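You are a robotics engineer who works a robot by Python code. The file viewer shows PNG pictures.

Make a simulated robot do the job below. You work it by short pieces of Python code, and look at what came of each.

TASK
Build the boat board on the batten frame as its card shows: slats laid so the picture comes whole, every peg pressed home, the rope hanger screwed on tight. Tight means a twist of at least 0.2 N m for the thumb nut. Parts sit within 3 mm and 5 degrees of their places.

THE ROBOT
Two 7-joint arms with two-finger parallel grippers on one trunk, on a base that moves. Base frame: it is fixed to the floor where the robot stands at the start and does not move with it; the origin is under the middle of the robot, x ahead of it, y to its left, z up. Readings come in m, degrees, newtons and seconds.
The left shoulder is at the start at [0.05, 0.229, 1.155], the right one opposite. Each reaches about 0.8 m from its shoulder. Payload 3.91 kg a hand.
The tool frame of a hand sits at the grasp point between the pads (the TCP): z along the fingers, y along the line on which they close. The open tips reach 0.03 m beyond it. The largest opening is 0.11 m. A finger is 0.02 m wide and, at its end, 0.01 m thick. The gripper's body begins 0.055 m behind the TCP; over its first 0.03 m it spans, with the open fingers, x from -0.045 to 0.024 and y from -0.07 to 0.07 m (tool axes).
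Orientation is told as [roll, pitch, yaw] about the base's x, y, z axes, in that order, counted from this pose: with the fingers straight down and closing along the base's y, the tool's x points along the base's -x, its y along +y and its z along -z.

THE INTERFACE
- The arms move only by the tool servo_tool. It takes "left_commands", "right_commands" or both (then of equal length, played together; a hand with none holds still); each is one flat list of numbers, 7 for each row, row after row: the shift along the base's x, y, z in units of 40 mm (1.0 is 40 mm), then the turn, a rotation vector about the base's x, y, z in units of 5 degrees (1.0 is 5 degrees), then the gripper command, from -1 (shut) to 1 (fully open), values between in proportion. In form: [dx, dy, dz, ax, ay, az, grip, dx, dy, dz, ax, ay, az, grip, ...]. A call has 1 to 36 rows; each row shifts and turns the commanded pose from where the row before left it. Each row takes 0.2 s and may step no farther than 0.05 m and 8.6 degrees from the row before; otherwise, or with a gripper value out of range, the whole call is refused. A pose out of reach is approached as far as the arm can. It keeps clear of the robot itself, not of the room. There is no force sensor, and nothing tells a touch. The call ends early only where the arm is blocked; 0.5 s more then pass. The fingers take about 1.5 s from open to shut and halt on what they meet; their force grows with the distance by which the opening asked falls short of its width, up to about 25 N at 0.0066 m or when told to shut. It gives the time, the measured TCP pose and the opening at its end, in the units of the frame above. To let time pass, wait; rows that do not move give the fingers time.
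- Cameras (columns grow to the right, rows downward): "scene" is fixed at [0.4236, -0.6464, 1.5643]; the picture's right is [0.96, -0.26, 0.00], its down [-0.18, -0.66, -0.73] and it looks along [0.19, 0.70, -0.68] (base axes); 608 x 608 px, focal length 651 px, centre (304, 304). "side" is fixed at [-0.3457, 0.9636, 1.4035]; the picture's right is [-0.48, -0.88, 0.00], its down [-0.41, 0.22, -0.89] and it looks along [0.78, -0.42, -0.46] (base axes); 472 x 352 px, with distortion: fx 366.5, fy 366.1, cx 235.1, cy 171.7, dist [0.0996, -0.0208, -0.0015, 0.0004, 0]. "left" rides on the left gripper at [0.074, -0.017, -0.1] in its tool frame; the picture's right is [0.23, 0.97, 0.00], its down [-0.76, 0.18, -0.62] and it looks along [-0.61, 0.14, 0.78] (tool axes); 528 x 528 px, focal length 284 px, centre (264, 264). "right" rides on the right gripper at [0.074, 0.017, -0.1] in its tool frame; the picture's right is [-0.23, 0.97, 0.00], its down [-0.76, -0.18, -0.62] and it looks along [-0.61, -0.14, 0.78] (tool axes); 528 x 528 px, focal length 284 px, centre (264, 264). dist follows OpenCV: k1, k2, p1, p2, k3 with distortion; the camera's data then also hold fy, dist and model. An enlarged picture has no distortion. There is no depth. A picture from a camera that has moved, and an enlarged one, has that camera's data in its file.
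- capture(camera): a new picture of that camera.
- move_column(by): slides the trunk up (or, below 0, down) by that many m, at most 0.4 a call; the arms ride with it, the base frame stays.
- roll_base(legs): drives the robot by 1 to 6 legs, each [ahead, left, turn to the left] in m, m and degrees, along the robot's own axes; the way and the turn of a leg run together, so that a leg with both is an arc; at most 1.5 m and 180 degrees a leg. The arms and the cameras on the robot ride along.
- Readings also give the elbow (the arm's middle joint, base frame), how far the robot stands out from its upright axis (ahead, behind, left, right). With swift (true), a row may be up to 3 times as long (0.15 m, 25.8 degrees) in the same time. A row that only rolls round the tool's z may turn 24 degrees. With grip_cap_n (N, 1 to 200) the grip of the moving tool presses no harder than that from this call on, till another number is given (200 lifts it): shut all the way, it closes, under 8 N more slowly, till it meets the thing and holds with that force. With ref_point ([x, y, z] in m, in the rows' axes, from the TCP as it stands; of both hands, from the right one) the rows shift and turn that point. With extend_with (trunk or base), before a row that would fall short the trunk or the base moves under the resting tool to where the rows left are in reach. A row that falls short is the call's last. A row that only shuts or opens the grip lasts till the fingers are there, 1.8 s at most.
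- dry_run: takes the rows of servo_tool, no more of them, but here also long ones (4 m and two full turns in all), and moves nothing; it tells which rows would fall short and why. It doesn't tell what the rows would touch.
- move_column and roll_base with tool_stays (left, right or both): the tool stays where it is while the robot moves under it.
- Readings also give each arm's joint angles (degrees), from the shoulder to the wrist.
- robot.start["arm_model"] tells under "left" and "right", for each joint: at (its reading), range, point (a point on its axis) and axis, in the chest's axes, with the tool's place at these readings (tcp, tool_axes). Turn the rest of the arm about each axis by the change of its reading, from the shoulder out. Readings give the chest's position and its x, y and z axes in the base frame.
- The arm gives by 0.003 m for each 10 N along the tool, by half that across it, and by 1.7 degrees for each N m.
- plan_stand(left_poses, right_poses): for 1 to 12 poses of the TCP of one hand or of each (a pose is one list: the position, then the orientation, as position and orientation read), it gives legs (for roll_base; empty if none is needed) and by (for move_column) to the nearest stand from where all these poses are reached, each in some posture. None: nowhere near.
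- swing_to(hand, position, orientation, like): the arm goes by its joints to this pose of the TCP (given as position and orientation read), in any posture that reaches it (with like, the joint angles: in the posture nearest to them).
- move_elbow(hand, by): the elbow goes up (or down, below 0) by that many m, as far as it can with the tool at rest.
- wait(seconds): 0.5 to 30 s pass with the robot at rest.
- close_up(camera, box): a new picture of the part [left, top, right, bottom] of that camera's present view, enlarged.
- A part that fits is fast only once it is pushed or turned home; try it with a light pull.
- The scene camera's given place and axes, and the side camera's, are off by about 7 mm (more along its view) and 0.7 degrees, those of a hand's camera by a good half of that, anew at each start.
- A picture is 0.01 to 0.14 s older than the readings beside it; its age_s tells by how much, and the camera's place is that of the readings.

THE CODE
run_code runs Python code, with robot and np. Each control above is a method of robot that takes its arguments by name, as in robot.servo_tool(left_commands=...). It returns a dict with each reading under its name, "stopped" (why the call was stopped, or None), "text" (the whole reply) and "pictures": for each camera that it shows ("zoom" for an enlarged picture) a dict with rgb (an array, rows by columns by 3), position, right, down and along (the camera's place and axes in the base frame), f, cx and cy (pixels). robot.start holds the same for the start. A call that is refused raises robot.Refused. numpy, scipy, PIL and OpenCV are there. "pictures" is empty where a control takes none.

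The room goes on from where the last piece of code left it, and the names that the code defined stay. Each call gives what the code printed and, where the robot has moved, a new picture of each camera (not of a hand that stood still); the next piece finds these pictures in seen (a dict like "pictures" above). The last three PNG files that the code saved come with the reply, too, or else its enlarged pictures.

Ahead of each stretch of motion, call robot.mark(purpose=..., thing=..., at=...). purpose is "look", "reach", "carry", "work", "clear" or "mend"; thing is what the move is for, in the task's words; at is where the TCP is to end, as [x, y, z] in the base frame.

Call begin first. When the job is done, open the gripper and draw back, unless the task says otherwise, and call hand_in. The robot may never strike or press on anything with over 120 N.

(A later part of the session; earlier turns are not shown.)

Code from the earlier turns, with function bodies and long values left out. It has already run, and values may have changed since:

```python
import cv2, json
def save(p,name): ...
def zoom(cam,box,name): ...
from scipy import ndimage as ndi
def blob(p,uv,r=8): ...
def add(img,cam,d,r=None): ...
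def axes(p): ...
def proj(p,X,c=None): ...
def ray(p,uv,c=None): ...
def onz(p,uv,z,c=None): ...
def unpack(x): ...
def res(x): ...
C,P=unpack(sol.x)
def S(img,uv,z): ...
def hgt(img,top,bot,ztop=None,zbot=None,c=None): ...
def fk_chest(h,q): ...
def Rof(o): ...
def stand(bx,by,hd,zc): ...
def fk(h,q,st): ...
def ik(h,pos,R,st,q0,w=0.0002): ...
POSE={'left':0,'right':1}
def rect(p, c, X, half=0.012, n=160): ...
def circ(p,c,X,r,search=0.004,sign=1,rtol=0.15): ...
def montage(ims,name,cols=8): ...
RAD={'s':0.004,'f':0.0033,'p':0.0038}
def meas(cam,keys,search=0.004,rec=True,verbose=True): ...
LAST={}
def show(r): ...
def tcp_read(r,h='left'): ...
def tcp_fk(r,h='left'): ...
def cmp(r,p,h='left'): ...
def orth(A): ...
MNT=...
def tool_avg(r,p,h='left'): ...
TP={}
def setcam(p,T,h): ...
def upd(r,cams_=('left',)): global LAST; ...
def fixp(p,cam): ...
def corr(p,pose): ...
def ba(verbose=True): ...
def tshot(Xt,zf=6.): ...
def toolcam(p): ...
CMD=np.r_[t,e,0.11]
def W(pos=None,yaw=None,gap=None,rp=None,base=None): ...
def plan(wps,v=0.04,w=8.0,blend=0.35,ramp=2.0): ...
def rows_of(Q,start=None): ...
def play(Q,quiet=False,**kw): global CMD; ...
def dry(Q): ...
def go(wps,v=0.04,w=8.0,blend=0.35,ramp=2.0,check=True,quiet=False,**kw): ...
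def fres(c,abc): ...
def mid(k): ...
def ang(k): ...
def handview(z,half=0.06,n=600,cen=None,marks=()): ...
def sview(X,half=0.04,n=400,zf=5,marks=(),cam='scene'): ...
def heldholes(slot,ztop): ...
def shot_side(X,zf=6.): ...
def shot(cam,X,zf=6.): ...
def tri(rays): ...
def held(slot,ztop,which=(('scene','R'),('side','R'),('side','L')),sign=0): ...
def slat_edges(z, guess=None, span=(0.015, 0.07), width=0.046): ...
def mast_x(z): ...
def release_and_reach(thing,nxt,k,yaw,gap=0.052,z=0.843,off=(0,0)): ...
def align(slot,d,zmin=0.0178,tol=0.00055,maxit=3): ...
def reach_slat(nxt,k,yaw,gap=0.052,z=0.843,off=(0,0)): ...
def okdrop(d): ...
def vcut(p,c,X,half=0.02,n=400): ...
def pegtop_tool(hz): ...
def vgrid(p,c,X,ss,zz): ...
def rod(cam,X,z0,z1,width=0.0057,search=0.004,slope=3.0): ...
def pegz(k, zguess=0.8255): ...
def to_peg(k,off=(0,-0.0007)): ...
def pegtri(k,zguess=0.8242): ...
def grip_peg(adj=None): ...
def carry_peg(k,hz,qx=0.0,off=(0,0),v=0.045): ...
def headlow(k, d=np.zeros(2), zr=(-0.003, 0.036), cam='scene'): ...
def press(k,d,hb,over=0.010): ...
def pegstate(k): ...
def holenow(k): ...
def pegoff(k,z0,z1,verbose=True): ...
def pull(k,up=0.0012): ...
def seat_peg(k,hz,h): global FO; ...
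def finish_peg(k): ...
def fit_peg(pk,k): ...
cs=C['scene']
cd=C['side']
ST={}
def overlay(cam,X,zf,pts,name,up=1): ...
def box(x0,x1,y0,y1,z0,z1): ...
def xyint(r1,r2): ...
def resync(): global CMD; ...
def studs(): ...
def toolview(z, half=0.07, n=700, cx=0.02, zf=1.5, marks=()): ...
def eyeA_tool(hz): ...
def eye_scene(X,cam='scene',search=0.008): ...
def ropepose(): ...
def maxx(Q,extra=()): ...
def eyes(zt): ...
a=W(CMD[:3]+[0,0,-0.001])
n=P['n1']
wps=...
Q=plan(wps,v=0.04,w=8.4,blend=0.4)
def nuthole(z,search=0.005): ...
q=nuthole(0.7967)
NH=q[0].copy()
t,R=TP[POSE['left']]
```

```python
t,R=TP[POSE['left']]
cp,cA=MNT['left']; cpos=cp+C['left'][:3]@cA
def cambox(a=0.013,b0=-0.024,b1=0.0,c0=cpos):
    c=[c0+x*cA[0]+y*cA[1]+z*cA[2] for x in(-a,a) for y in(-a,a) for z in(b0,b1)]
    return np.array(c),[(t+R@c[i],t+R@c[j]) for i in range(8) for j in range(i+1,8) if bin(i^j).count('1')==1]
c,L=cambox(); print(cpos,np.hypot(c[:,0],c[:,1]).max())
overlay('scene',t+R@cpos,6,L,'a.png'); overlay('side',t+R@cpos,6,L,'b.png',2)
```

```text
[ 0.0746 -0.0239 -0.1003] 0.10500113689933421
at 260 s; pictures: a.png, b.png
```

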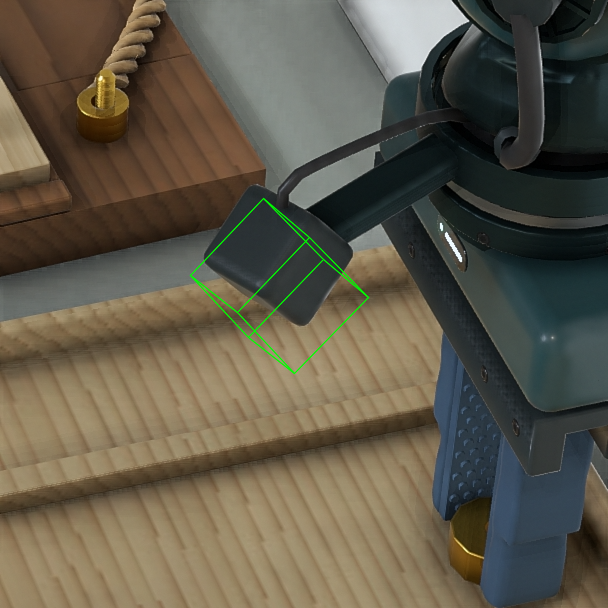

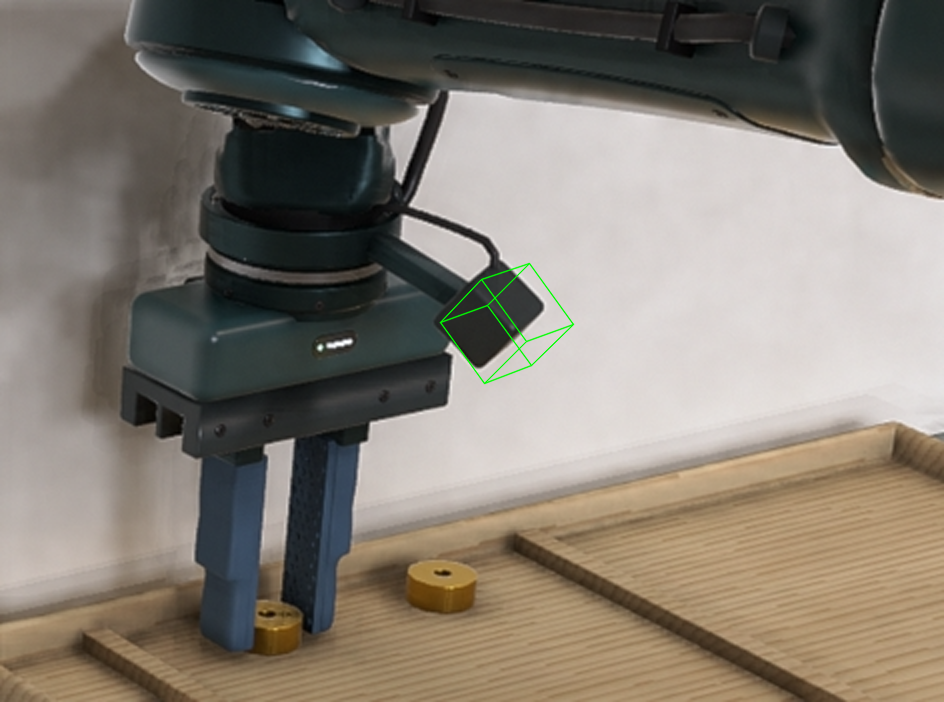

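```python
YL=345.
s=ST['L']; off=(Rof([0,0,YL])@np.r_[NH[:2],0])[:2]
tg=s[:2]-off+[-0.0005,0]
robot.mark(purpose='carry',thing='thumb nut',at=[s[0],s[1],0.855])
wps=[W(CMD[:3]+[-0.002,0,0.03]),W([0.735,0.10,0.875],40),W([0.712,0.2,0.885],110),W([0.715,0.45,0.885],YL-35),W([tg[0],tg[1],0.878],YL),W([tg[0],tg[1],0.8597],YL)]
Q=plan(wps,v=0.04,w=8.4,blend=0.4); print(len(Q),maxx(Q),dry(Q))
assert maxx(Q)[0].max()<0.837
r=play(Q)
def nutviews(e,name='m'):
    X=np.r_[ST[e][:2],0.820]
    montage([vcut(shot(c,X),C[c],X,half=0.025,n=500) for c in('scene','side')],name)
nutviews('L')
t,R=TP[POSE['left']]; print(nuthole(t[2]-NH[2])[:4])
P['q5L']=np.r_[P['f5L'][:2]+[0,0.0008],0.8247]; RAD['q']=0.004
p=shot('left',P['q5L']); Y,Rr,sc,v=circ(p,C['left'],P['q5L'],0.004,0.004,sign=0,rtol=0.02); print('peg seen off',(Y-P['q5L'])*1000,Rr*2000,sc)
save(tshot([0.01,0,0.035],3),'a.png')
```

```text
44 (array([0.812 , 0.812 , 0.7781, 0.7768, 0.833 , 0.833 , 0.8184, 0.8173]), np.float64(0.617), np.float64(0.552)) every row is in reach
t=269.5 n=44 pos=[0.7268 0.4906 0.86  ] err_mm=[-0.3  0.6  0.3] err_deg=[ 0.28 -0.23 -0.07] gap=0.025 q=[67.9, 115.3, -117.5, 54.7, -50.5, 59.6, 153.1]
(array([-0.0004,  0.0001,  0.0232]), array([0.7273, 0.4906, 0.8368]), np.float64(0.0032418424416333375), np.float64(0.44297181680096614))
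peg seen off [0.7947 0.3106 0.    ] 7.8993411452711 3.2441523990902237
at 269 s; pictures: scene, left, side, m.png, a.png
```

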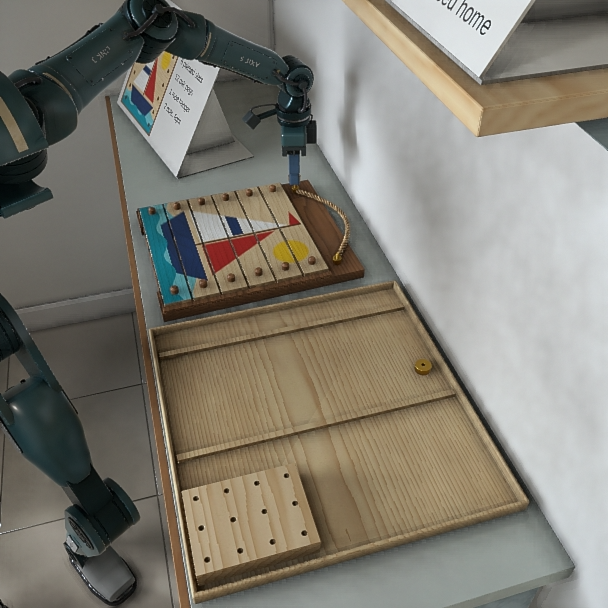

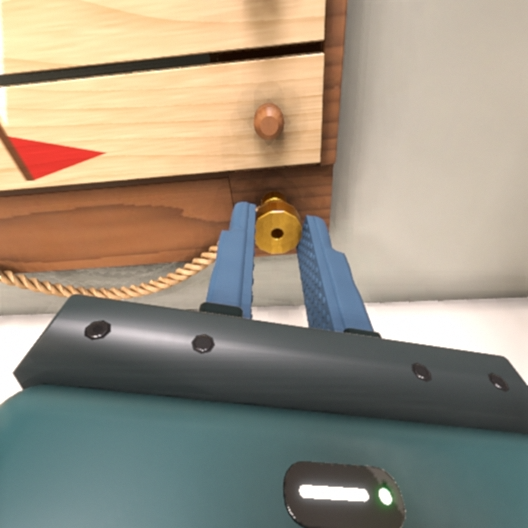

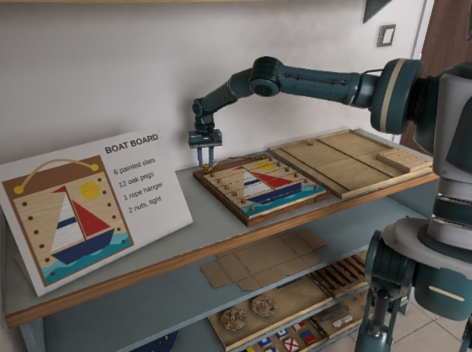

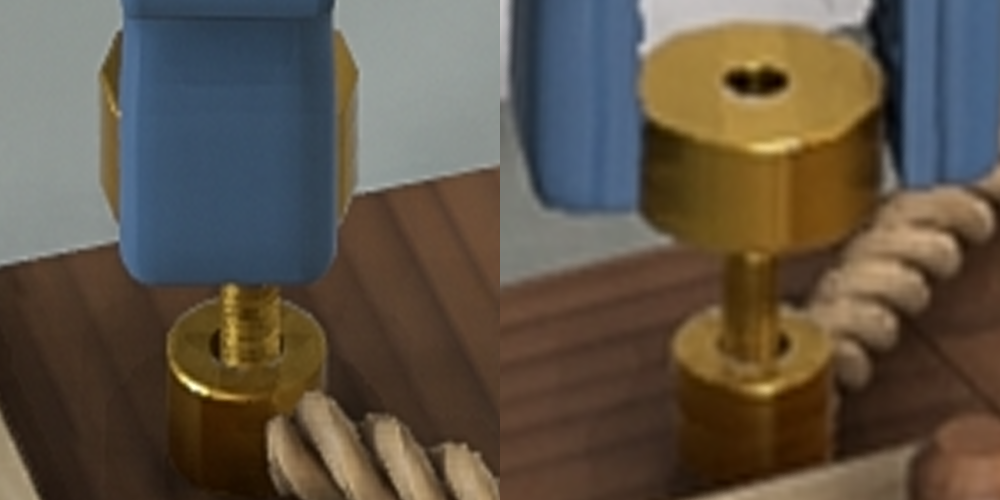

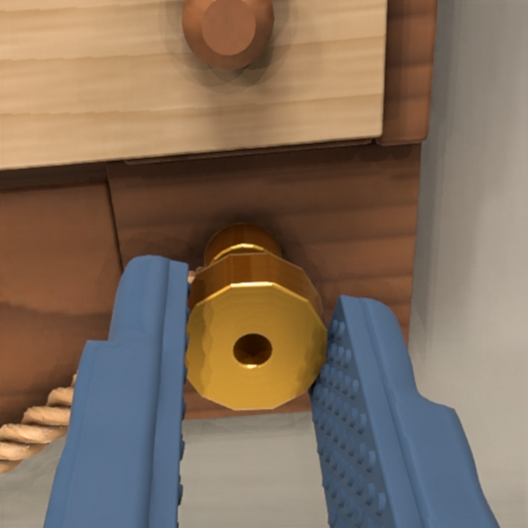

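```python
def nutoff(e,ztop):
    X=np.r_[ST[e][:2],ztop]; p=shot('side',X); Y,R2,sc,v=circ(p,cd,X,0.0031,0.005,sign=1,rtol=0.05); r2=ray(p,proj(p,Y,cd),cd)
    o=rod('scene',np.r_[ST[e][:2],ztop-0.01],0.003,0.008,width=0.0257,search=0.004,slope=0) if False else None
    # lateral place in the scene camera from the nut's outline
    ps=shot('scene',X); ss=np.arange(-0.02,0.02001,0.0001); im,u=vgrid(ps,cs,X,ss,np.linspace(-0.008,-0.002,12)); f=im.astype(float)
    y=((f[...,1]-f[...,2])/(f[...,0]+15)).mean(0); m=np.where(y>0.27)[0]; c=(ss[m[0]]+ss[m[-1]])/2; w=ss[m[-1]]-ss[m[0]]
    o_,d_=r2; k=(c-(o_-X)@u)/(d_@u); Q=o_+k*d_
    print('nut top off mm',np.round((Q-ST[e])*1000,2),'outline',round(w*1000,1),'hole',round(R2*2000,1),round(sc,2)); return Q-ST[e]
print(nutoff('L',0.8375))
a=W(CMD[:3]+[0.0017,-0.0003,-0.0015]); play([a,W(a[:3]+[0,0,-0.002],base=a)])
d=nutoff('L',0.834); nutviews('L')
```

```text
nut top off mm [-2.17  0.23 37.38] outline 24.1 hole 5.5 0.28
[-0.0022  0.0002  0.0374]
t=270.2 n=2 pos=[0.7286 0.4899 0.8553] err_mm=[-0.2  0.2 -0.9] err_deg=[ 0.19 -0.2  -0.25] gap=0.025 q=[68.6, 114.4, -118.6, 53.8, -50.0, 59.4, 152.7]
nut top off mm [-0.07 -1.41 33.14] outline 24.4 hole 5.6 0.29
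at 270 s; pictures: scene, left, side, m.png
```

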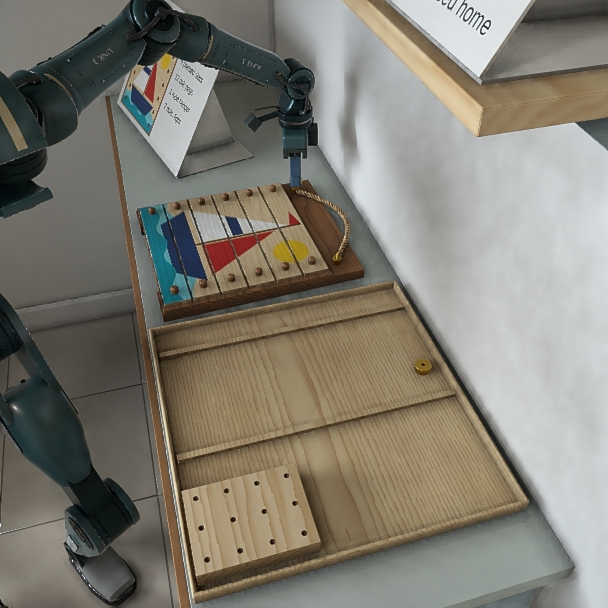

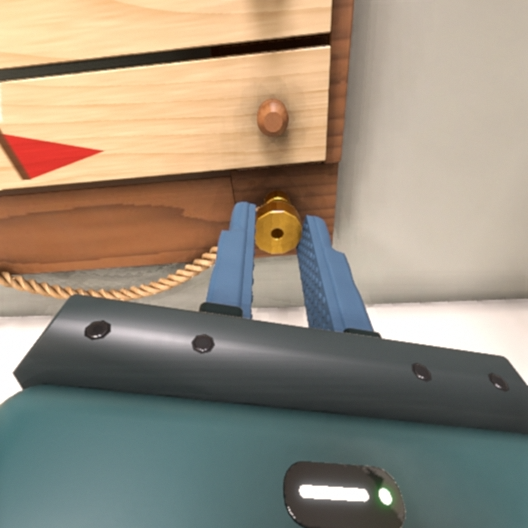

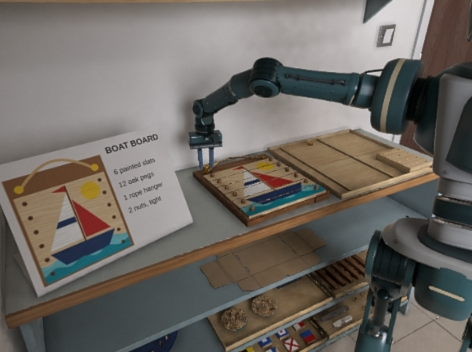

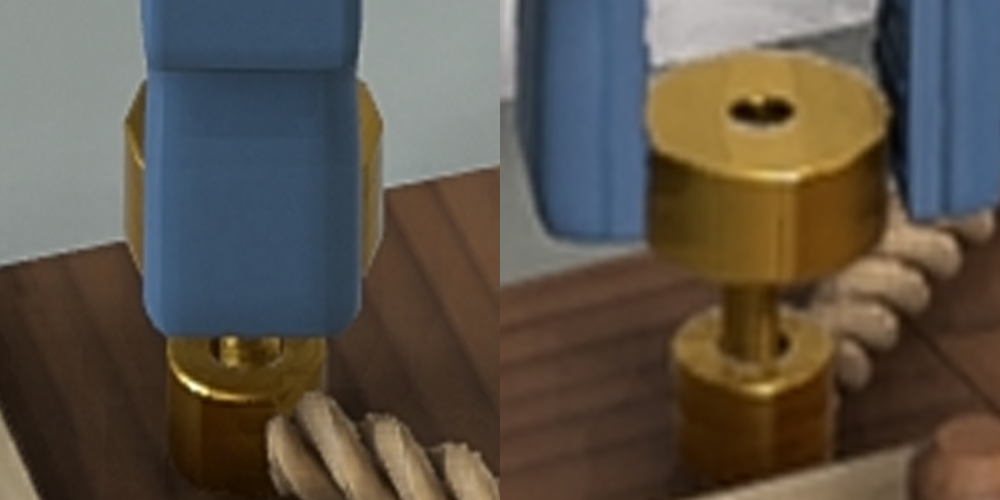

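```python
play([W(CMD[:3]+[0,0.0011,0.0002])])
d=nutoff('L',0.834)
if np.abs(d[:2]).max()<0.0008:
    a=W(CMD[:3]+[-d[0]*0.4,-d[1]*0.4,-0.0015]); play([a,W(a[:3]+[0,0,-0.0015],base=a),W(a[:3]+[0,0,-0.003],base=a)])
    d=nutoff('L',0.831)
nutviews('L')
```

```text
t=270.7 n=1 pos=[0.7299 0.4911 0.8555] err_mm=[ 1.1  0.3 -0.9] err_deg=[ 0.2  -0.19 -0.13] gap=0.025 q=[69.0, 114.2, -119.1, 53.0, -49.7, 59.7, 152.3]
nut top off mm [ 0.75  0.1  33.08] outline 24.2 hole 5.5 0.29
t=271.5 n=3 pos=[0.7283 0.4911 0.8514] err_mm=[-0.2  0.4 -0.5] err_deg=[ 0.15 -0.15 -0.2 ] gap=0.025 q=[69.5, 114.0, -120.1, 53.0, -49.3, 59.2, 152.1]
nut top off mm [-0.17  0.53 29.71] outline 24.4 hole 5.4 0.27
at 272 s; pictures: scene, left, side, m.png
```

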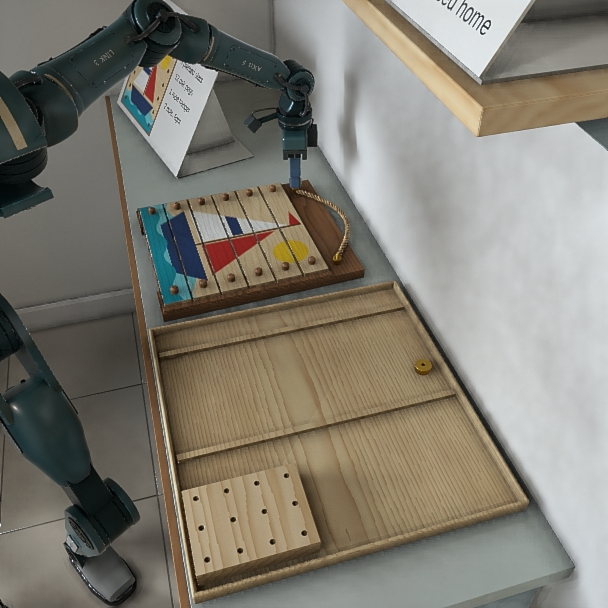

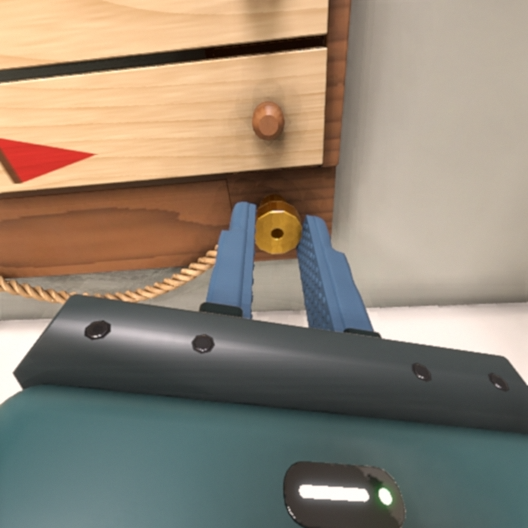

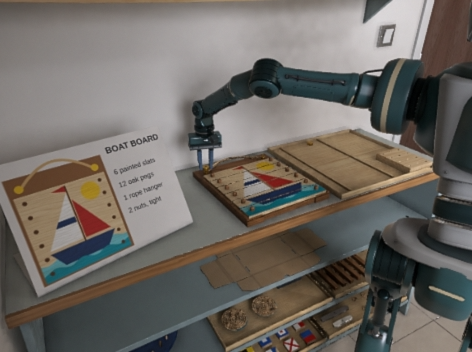

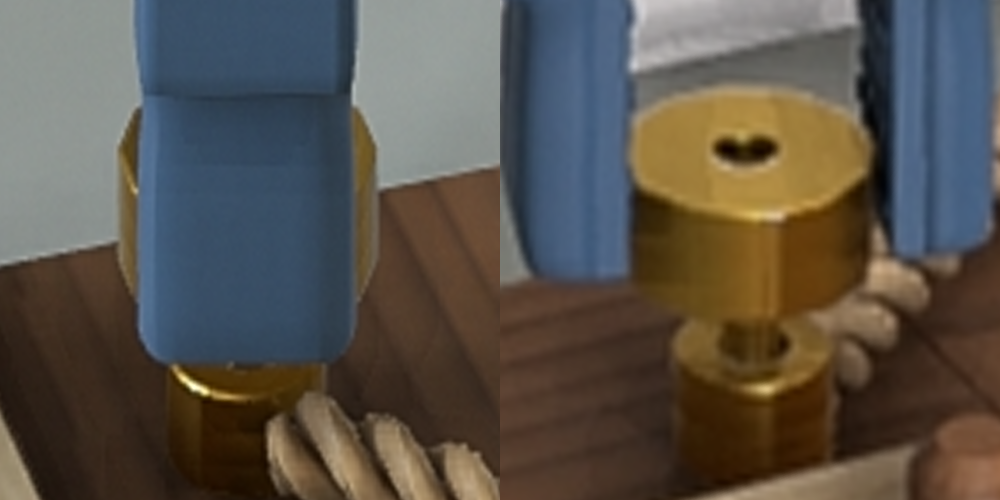

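```python
robot.mark(purpose='work',thing='thumb nut',at=[s[0],s[1],0.843])
def nutz(e):
    # height of the nut's top by the fixed cameras (nut on the stud's axis)
    t,R=TP[POSE['left']]; zg=t[2]-NH[2]; out=[]
    for cam in('scene','side'):
        X=np.r_[ST[e][:2],zg]; p=shot(cam,X); Y,R2,sc,v=circ(p,C[cam],X,0.0031,0.004,sign=1,rtol=0.05)
        Q,m=tri([ray(p,proj(p,Y,C[cam]),C[cam]),(X,np.array([0,0,1.]))]); out.append((cam,round((Q[2]-0.8004)*1000,2),round(m*2000,2),round(R2*2000,1),round(sc,2)))
    print(out,'by readings',round((zg-0.8004)*1000,2))
def nutangle(hz=None):
    # turn of the nut's corners against the tool (mod 30 deg), from the hand camera
    hz=NH[2] if hz is None else hz
    t,R=TP[POSE['left']]; p=toolcam(shot('left',t+R@np.array([0,0,hz]),5))
    th=np.radians(np.r_[np.arange(-55,56,1.),np.arange(125,236,1.)]); rr=np.arange(0.0112,0.0142,0.00004)
    q=nuthole(t[2]-hz)[0]
    Gd=np.stack([q[0]+np.cos(th)[:,None]*rr,q[1]+np.sin(th)[:,None]*rr,np.full((len(th),len(rr)),hz)],-1)
    uv=proj(p,Gd.reshape(-1,3),C['left']).reshape(len(th),-1,2)-.5
    im=cv2.remap(p['rgb'],uv[...,0].astype('f'),uv[...,1].astype('f'),cv2.INTER_CUBIC).astype(float)
    g=np.linalg.norm(ndi.gaussian_filter1d(im,2,axis=1,order=1),axis=2)**.5; best=(-1,)
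    for a in np.arange(-15,15,0.25):
        ph=(np.degrees(th)-a)%30-15
        for R_ in np.arange(0.0127,0.0134,0.00005):
            rp=R_*np.cos(np.radians(15))/np.cos(np.radians(ph)); sc=ndi.map_coordinates(g,[np.arange(len(th)),(rp-rr[0])/0.00004],order=1).mean()
            if sc>best[0]: best=(sc,a,R_)
    return round(best[1],2),round(best[2]*2000,1),np.round(q*1000,1)
print(nutangle()); nutz('L')
Q=plan([W(CMD[:3]+[0,0,-0.0018],CMD[5]-120)],w=8.4,ramp=1); r=play(Q)
print(nutangle()); nutz('L'); nutviews('L')
```

```text
(np.float64(0.25), np.float64(26.3), array([-0.3,  0.1, 23.2]))
[('scene', np.float64(29.55), np.float64(2.95), np.float64(5.9), np.float64(0.04)), ('side', np.float64(29.62), np.float64(0.54), np.float64(5.6), np.float64(0.29))] by readings 27.75
t=275.1 n=16 pos=[0.7286 0.4909 0.8514] err_mm=[0.  0.1 1.3] err_deg=[ 0.02 -0.18  0.05] gap=0.025 q=[83.4, 117.1, -119.3, 52.6, -64.4, 64.7, 36.2]
(np.float64(-0.25), np.float64(26.2), array([-0.4,  0.1, 23.2]))
[('scene', np.float64(28.33), np.float64(0.23), np.float64(6.2), np.float64(0.32)), ('side', np.float64(26.99), np.float64(6.13), np.float64(4.8), np.float64(0.09))] by readings 27.82
at 275 s; pictures: scene, left, side, m.png
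```

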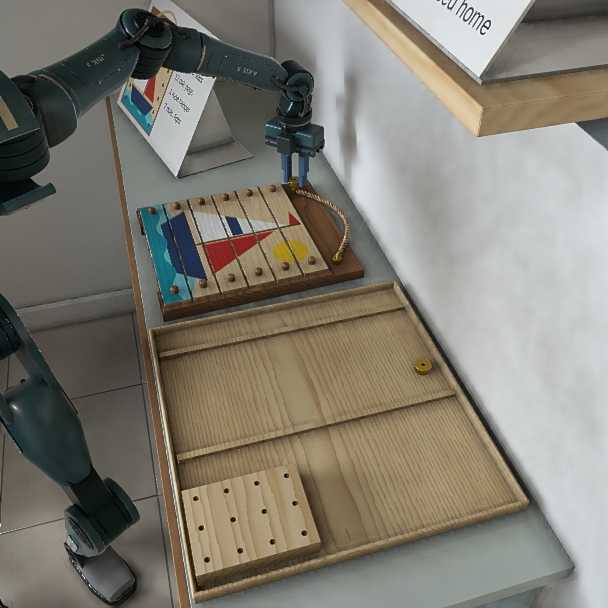

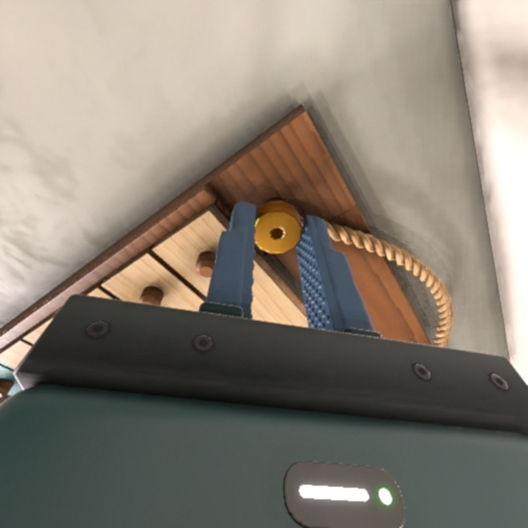

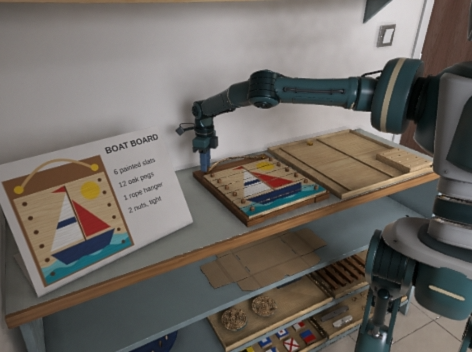

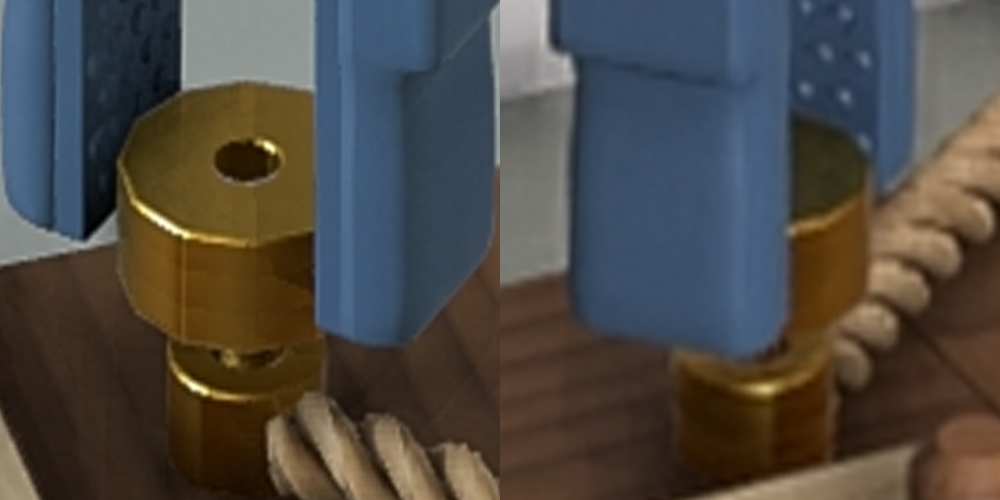

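```python
Q=plan([W(CMD[:3]+[0,0,-0.0012],CMD[5]-195)],w=8.4,ramp=1); print(maxx(Q)[0].max(),dry(Q)); r=play(Q)
print(nutangle()); nutz('L'); nutviews('L')
```

```text
0.8343 every row is in reach
t=280.8 n=25 pos=[0.7291 0.4911 0.8497] err_mm=[0.6 0.3 0.8] err_deg=[ 0.06  0.02 -0.17] gap=0.025 q=[95.8, 120.1, -116.0, 52.3, -79.2, 71.7, -156.8]
(np.float64(0.0), np.float64(26.3), array([-0.3,  0.1, 23.2]))
[('scene', np.float64(27.03), np.float64(0.22), np.float64(5.6), np.float64(0.32)), ('side', np.float64(26.93), np.float64(1.19), np.float64(2.7), np.float64(0.23))] by readings 26.07
at 281 s; pictures: scene, left, side, m.png
```

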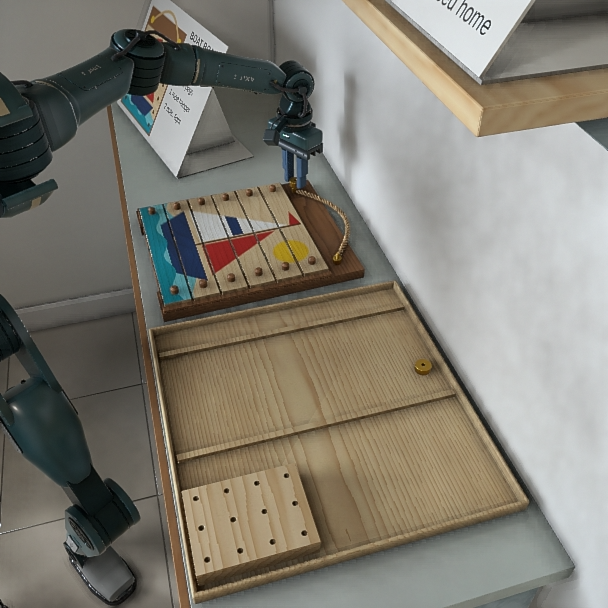

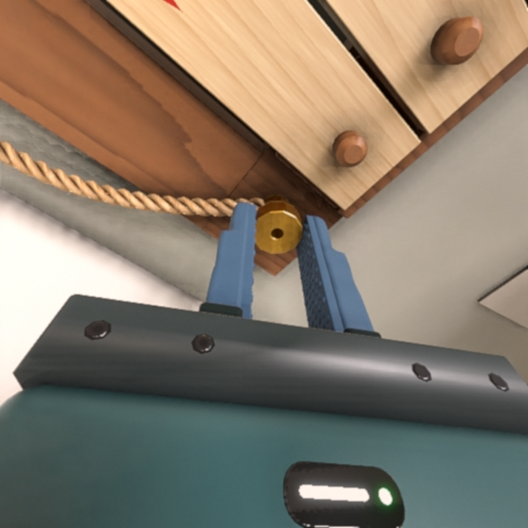

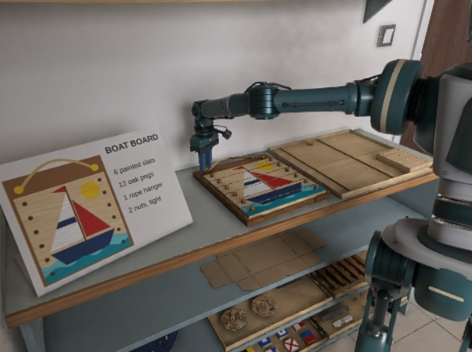

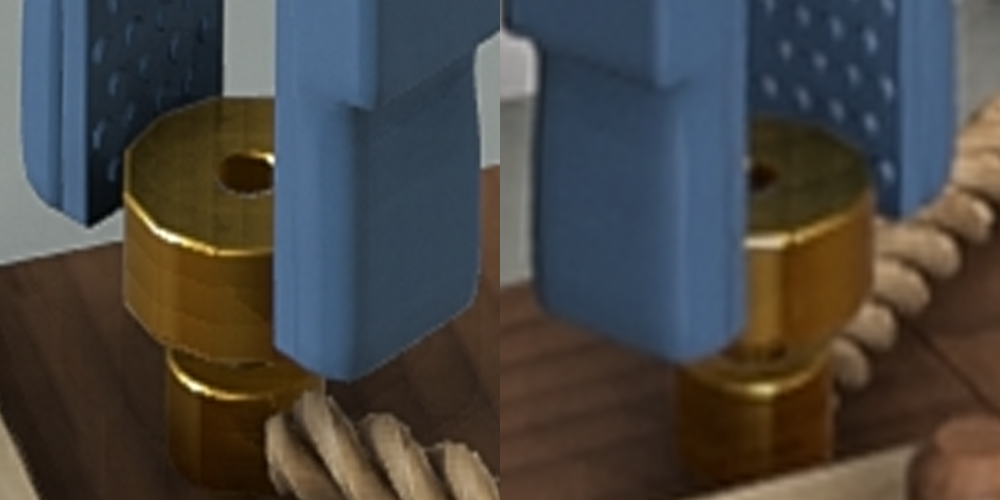

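```python
def roll(deg,w=22.,ramp=1,quiet=False):
    Q=plan([W(yaw=CMD[5]+deg)],w=w,ramp=ramp); assert maxx(Q)[0].max()<0.838,maxx(Q)
    d=dry(Q); assert 'every row is in reach' in d,d
    return play(Q,quiet=quiet)
play([W(gap=0.033)],quiet=True)
nutz('L')
r=roll(315)
t,R=TP[POSE['left']]; hz=t[2]-0.8274
print(hz,nutangle(hz)); nutz('L'); nutviews('L')
```

```text
[('scene', np.float64(25.04), np.float64(0.18), np.float64(6.1), np.float64(0.32)), ('side', np.float64(24.85), np.float64(0.08), np.float64(5.4), np.float64(0.24))] by readings 25.93
t=284.9 n=16 pos=[0.7293 0.4911 0.8498] err_mm=[0.8 0.3 0.9] err_deg=[ 0.2  -0.09  0.29] gap=0.0327 q=[71.2, 113.6, -121.4, 52.3, -49.8, 59.2, 152.5]
0.02238729420282992 (np.float64(-14.5), np.float64(25.8), array([ 1.6, -1.2, 22.4]))
[('scene', np.float64(29.16), np.float64(3.12), np.float64(5.7), np.float64(0.06)), ('side', np.float64(24.97), np.float64(0.05), np.float64(5.5), np.float64(0.28))] by readings 26.17
at 285 s; pictures: scene, left, side, m.png
```

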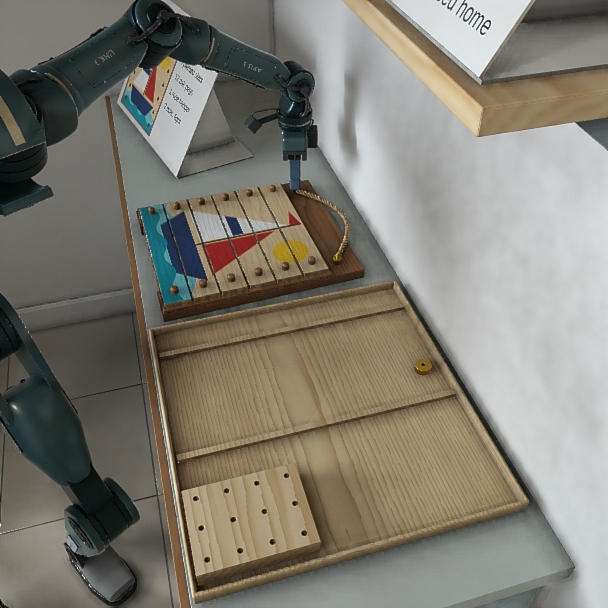

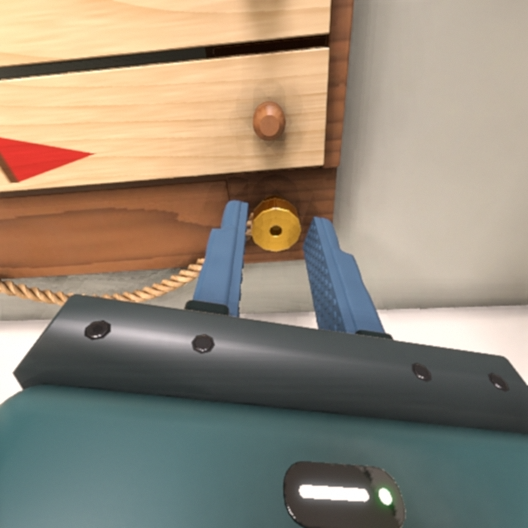

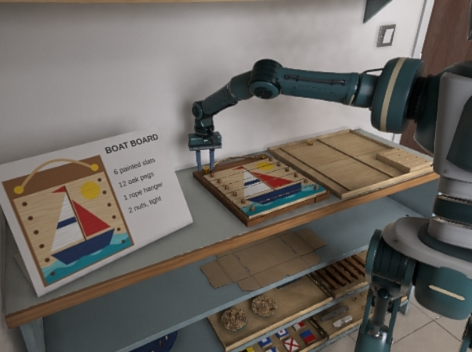

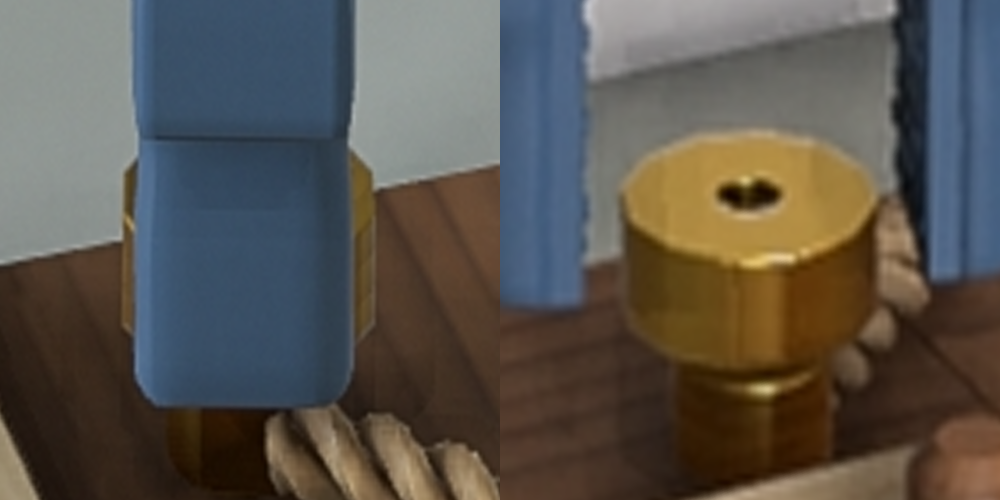

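```python
def nut_in_tool(ztop,bias=0.0008):
    t,R=TP[POSE['left']]; hz=t[2]+bias-ztop; q=nuthole(t[2]-hz)[0]; return q,(R@np.r_[q[:2],0])[:2]
q,dxy=nut_in_tool(0.8254); print(q,dxy)
a=W(CMD[:3]+np.r_[dxy*0.75,NH[2]-q[2]])
play([W(a[:3],gap=0.03),W(a[:3],gap=0.0)])
print(nut_in_tool(0.8254)[0],nutangle()); nutz('L')
Q=plan([W(CMD[:3]+[0,0,-0.0012],CMD[5]-16),W(CMD[:3]+[0,0,-0.0022],CMD[5]-120)],w=8.4,ramp=1,blend=0); r=play(Q)
print(nutangle()); nutz('L'); nutviews('L')
```

```text
[-0.0001 -0.0006  0.0252] [-0.0001 -0.0006]
t=285.5 n=2 pos=[0.7288 0.4904 0.8489] err_mm=[0.3 0.1 1.9] err_deg=[-0.23  0.09  0.07] gap=0.025 q=[72.0, 113.4, -122.1, 51.6, -49.2, 59.6, 151.7]
[-0.      0.      0.0243] (np.float64(-14.75), np.float64(26.2), array([ 0.6, -0.2, 23.2]))
[('scene', np.float64(26.71), np.float64(4.78), np.float64(5.5), np.float64(0.05)), ('side', np.float64(25.03), np.float64(0.09), np.float64(5.6), np.float64(0.28))] by readings 25.25
t=289.0 n=16 pos=[0.7282 0.49   0.8483] err_mm=[-0.3 -0.3  3.5] err_deg=[-0.23 -0.03  0.05] gap=0.025 q=[85.0, 116.9, -120.0, 51.7, -64.9, 65.3, 35.8]
(np.float64(14.75), np.float64(26.0), array([ 0.4, -0.2, 23.2]))
[('scene', np.float64(24.76), np.float64(0.52), np.float64(5.7), np.float64(0.34)), ('side', np.float64(25.66), np.float64(3.56), np.float64(5.5), np.float64(0.05))] by readings 24.65
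at 289 s; pictures: scene, left, side, m.png
```

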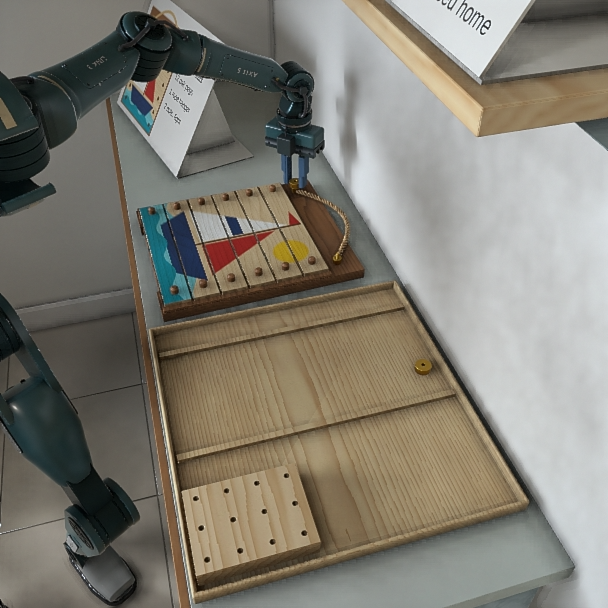

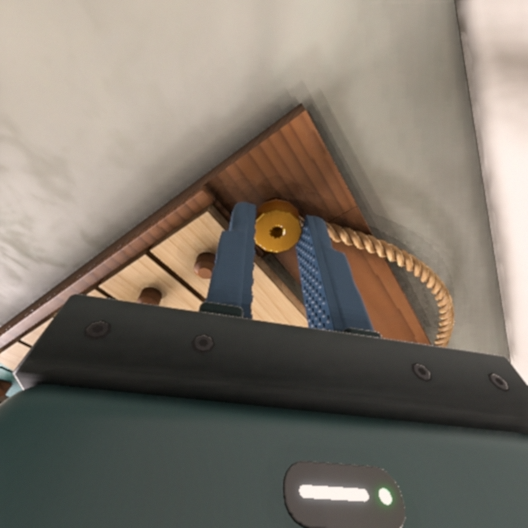

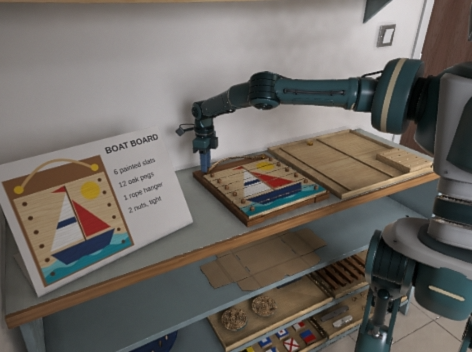

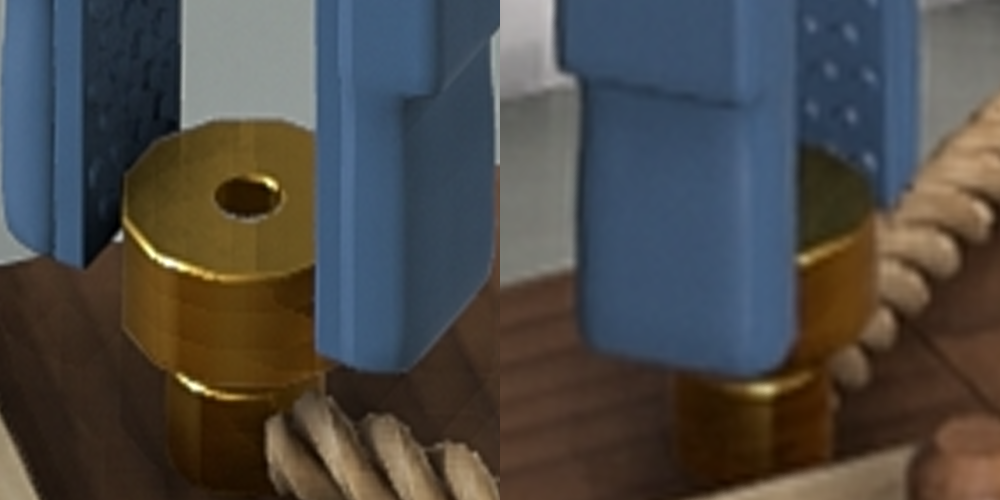

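```python
r=roll(-195,w=20)
print(nutangle()); nutz('L')
play([W(gap=0.033)],quiet=True)
nutz('L'); nutviews('L')
```

```text
t=291.7 n=11 pos=[0.7291 0.4904 0.8479] err_mm=[0.6 0.1 3.1] err_deg=[ 0.01 -0.07 -0.47] gap=0.025 q=[96.3, 119.7, -117.5, 51.8, -78.4, 70.8, -157.4]
(np.float64(14.75), np.float64(26.1), array([ 0.5, -0.1, 23.2]))
[('scene', np.float64(24.08), np.float64(0.28), np.float64(5.7), np.float64(0.31)), ('side', np.float64(23.73), np.float64(2.88), np.float64(6.1), np.float64(0.12))] by readings 24.25
[('scene', np.float64(24.21), np.float64(0.46), np.float64(5.8), np.float64(0.32)), ('side', np.float64(24.13), np.float64(0.03), np.float64(5.5), np.float64(0.25))] by readings 21.17
at 293 s; pictures: scene, left, side, m.png
```

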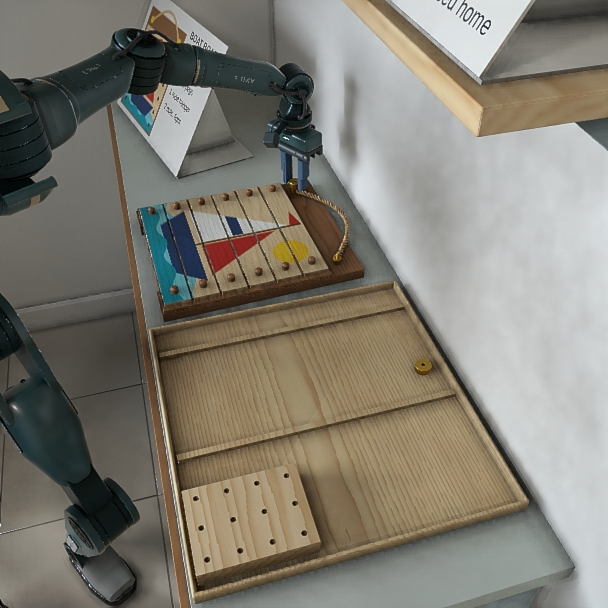

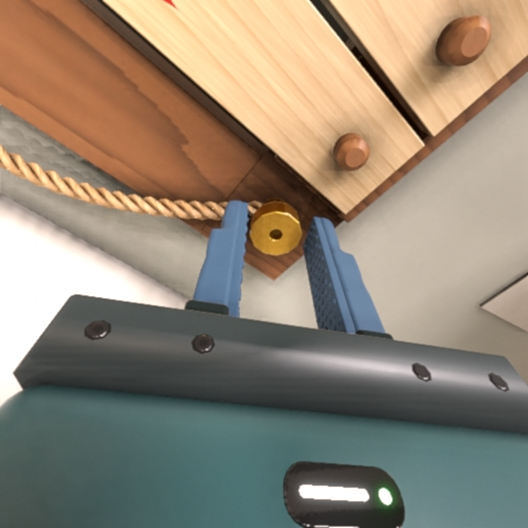

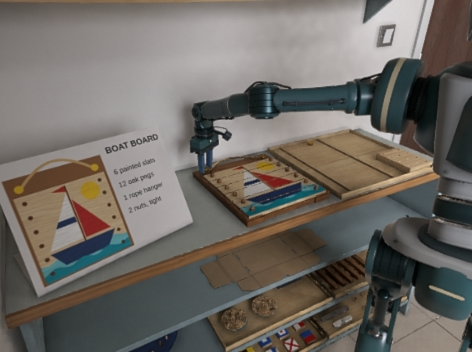

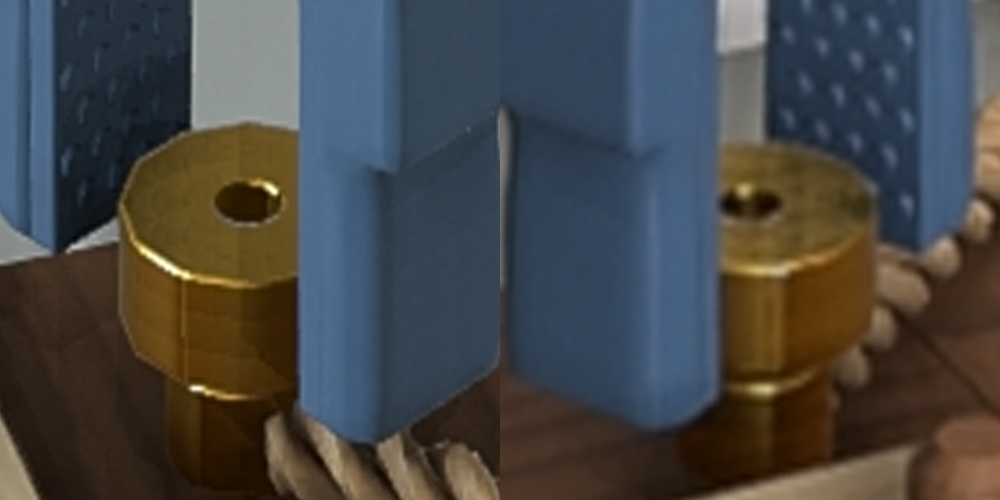

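```python
def ztop_now(e,zg,cams=('scene','side')):
    out=[]
    for cam in cams:
        X=np.r_[ST[e][:2],zg]; p=shot(cam,X); Y,R2,sc,v=circ(p,C[cam],X,0.0031,0.003,sign=1,rtol=0.05)
        Q,m=tri([ray(p,proj(p,Y,C[cam]),C[cam]),(X,np.array([0,0,1.]))])
        if sc>0.2 and 0.0026<R2<0.0033 and m<0.0007: out.append(Q[2])
    return float(np.mean(out)) if out else None
def regrip(ztop,hz=0.0228,pre=0.0008):
    q,dxy=nut_in_tool(ztop); adj=np.r_[np.where(np.abs(dxy)>0.0005,dxy*0.7,0),hz-q[2] if abs(hz-q[2])>0.0008 else 0]
    a=W(CMD[:3]+adj)
    play(([W(a[:3],gap=0.031)] if np.any(adj) else [])+[W(a[:3],gap=0.0),W(a[:3]+[0,0,-pre],gap=0.0)],quiet=True)
    print('regrip: nut in tool',np.round(q*1000,1),'adj',np.round(adj*1000,1),'gap',LAST['left_finger_gap'])
ZT=0.8004+0.02415
r=roll(330)
regrip(ZT); a0=nutangle()
r=roll(-330,w=20); print(a0,nutangle())
play([W(gap=0.033)],quiet=True)
z=ztop_now('L',ZT-0.0009); print('top',(z-0.8004)*1000); ZT=z
nutviews('L')
```

```text
t=296.3 n=17 pos=[0.7286 0.4907 0.8453] err_mm=[0.2 0.4 0.5] err_deg=[ 0.25 -0.09  0.29] gap=0.0328 q=[70.7, 113.3, -121.9, 52.2, -48.7, 58.7, 167.2]
regrip: nut in tool [ 0.2 -0.3 21.5] adj [0.  0.  1.3] gap 0.0238
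t=301.2 n=18 pos=[0.7285 0.4901 0.8459] err_mm=[ 0.  -0.1  0.6] err_deg=[-0.08 -0.08 -0.16] gap=0.0232 q=[96.9, 120.1, -117.3, 52.2, -79.2, 71.0, -156.9]
(np.float64(-14.25), np.float64(26.4), array([-0.3,  0.1, 23.2])) (np.float64(-9.25), np.float64(26.3), array([-0.5,  0.1, 23.2]))
top 23.23234922150419
at 302 s; pictures: scene, side, m.png
```

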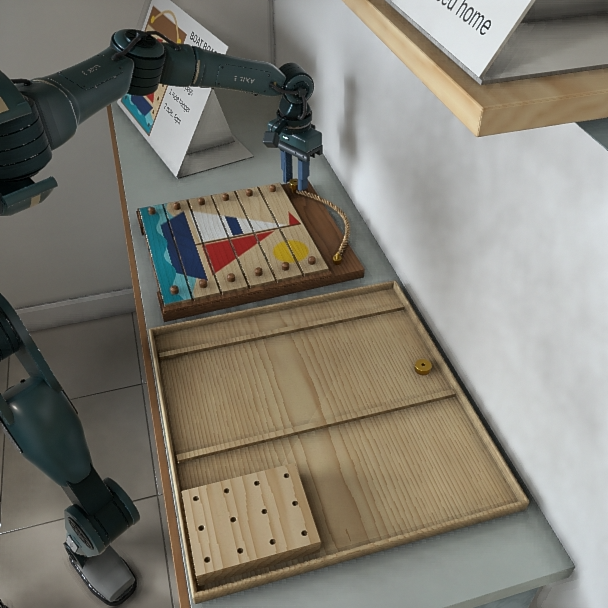

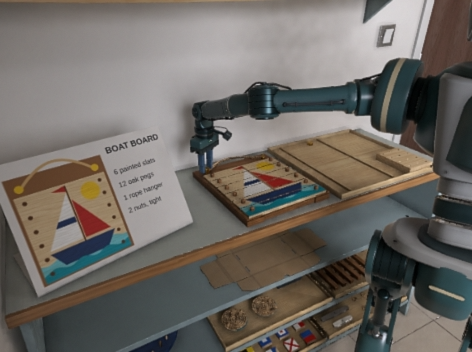

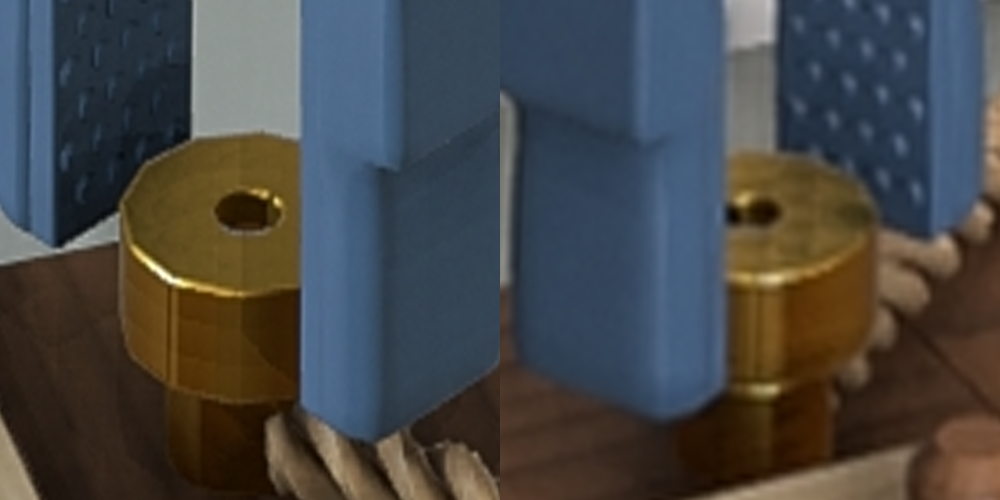

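```python
def stroke(e,back,fwd,w=20,opn=True):
    global ZT
    if back: roll(back,quiet=True)
    regrip(ZT); a0=nutangle()[0]
    r=roll(-fwd,w=w); a1=nutangle()[0]
    if opn: play([W(gap=0.033)],quiet=True)
    z=ztop_now(e,ZT-fwd/360*0.001); print('angle',a0,a1,'top',None if z is None else round((z-0.8004)*1000,2))
    ZT=z if z is not None else ZT-fwd/360*0.001
stroke('L',295,295)
stroke('L',315,315)
nutviews('L')
```

```text
regrip: nut in tool [ 0.4 -0.  22.9] adj [0. 0. 0.] gap 0.0249
t=309.6 n=16 pos=[0.7288 0.4909 0.8452] err_mm=[0.3 0.7 0.8] err_deg=[ 0.06 -0.08 -0.36] gap=0.0249 q=[98.2, 120.1, -117.6, 51.8, -80.3, 71.4, -157.0]
angle -13.75 -14.25 top 22.36
regrip: nut in tool [-0.4  0.2 24. ] adj [ 0.   0.  -1.2] gap 0.0247
t=318.6 n=17 pos=[0.7287 0.4907 0.8433] err_mm=[0.2 0.5 0.9] err_deg=[ 0.25 -0.35 -0.53] gap=0.0247 q=[97.3, 120.2, -117.4, 52.4, -79.9, 70.8, -156.8]
angle 1.5 1.25 top 21.5
at 319 s; pictures: scene, left, side, m.png
```

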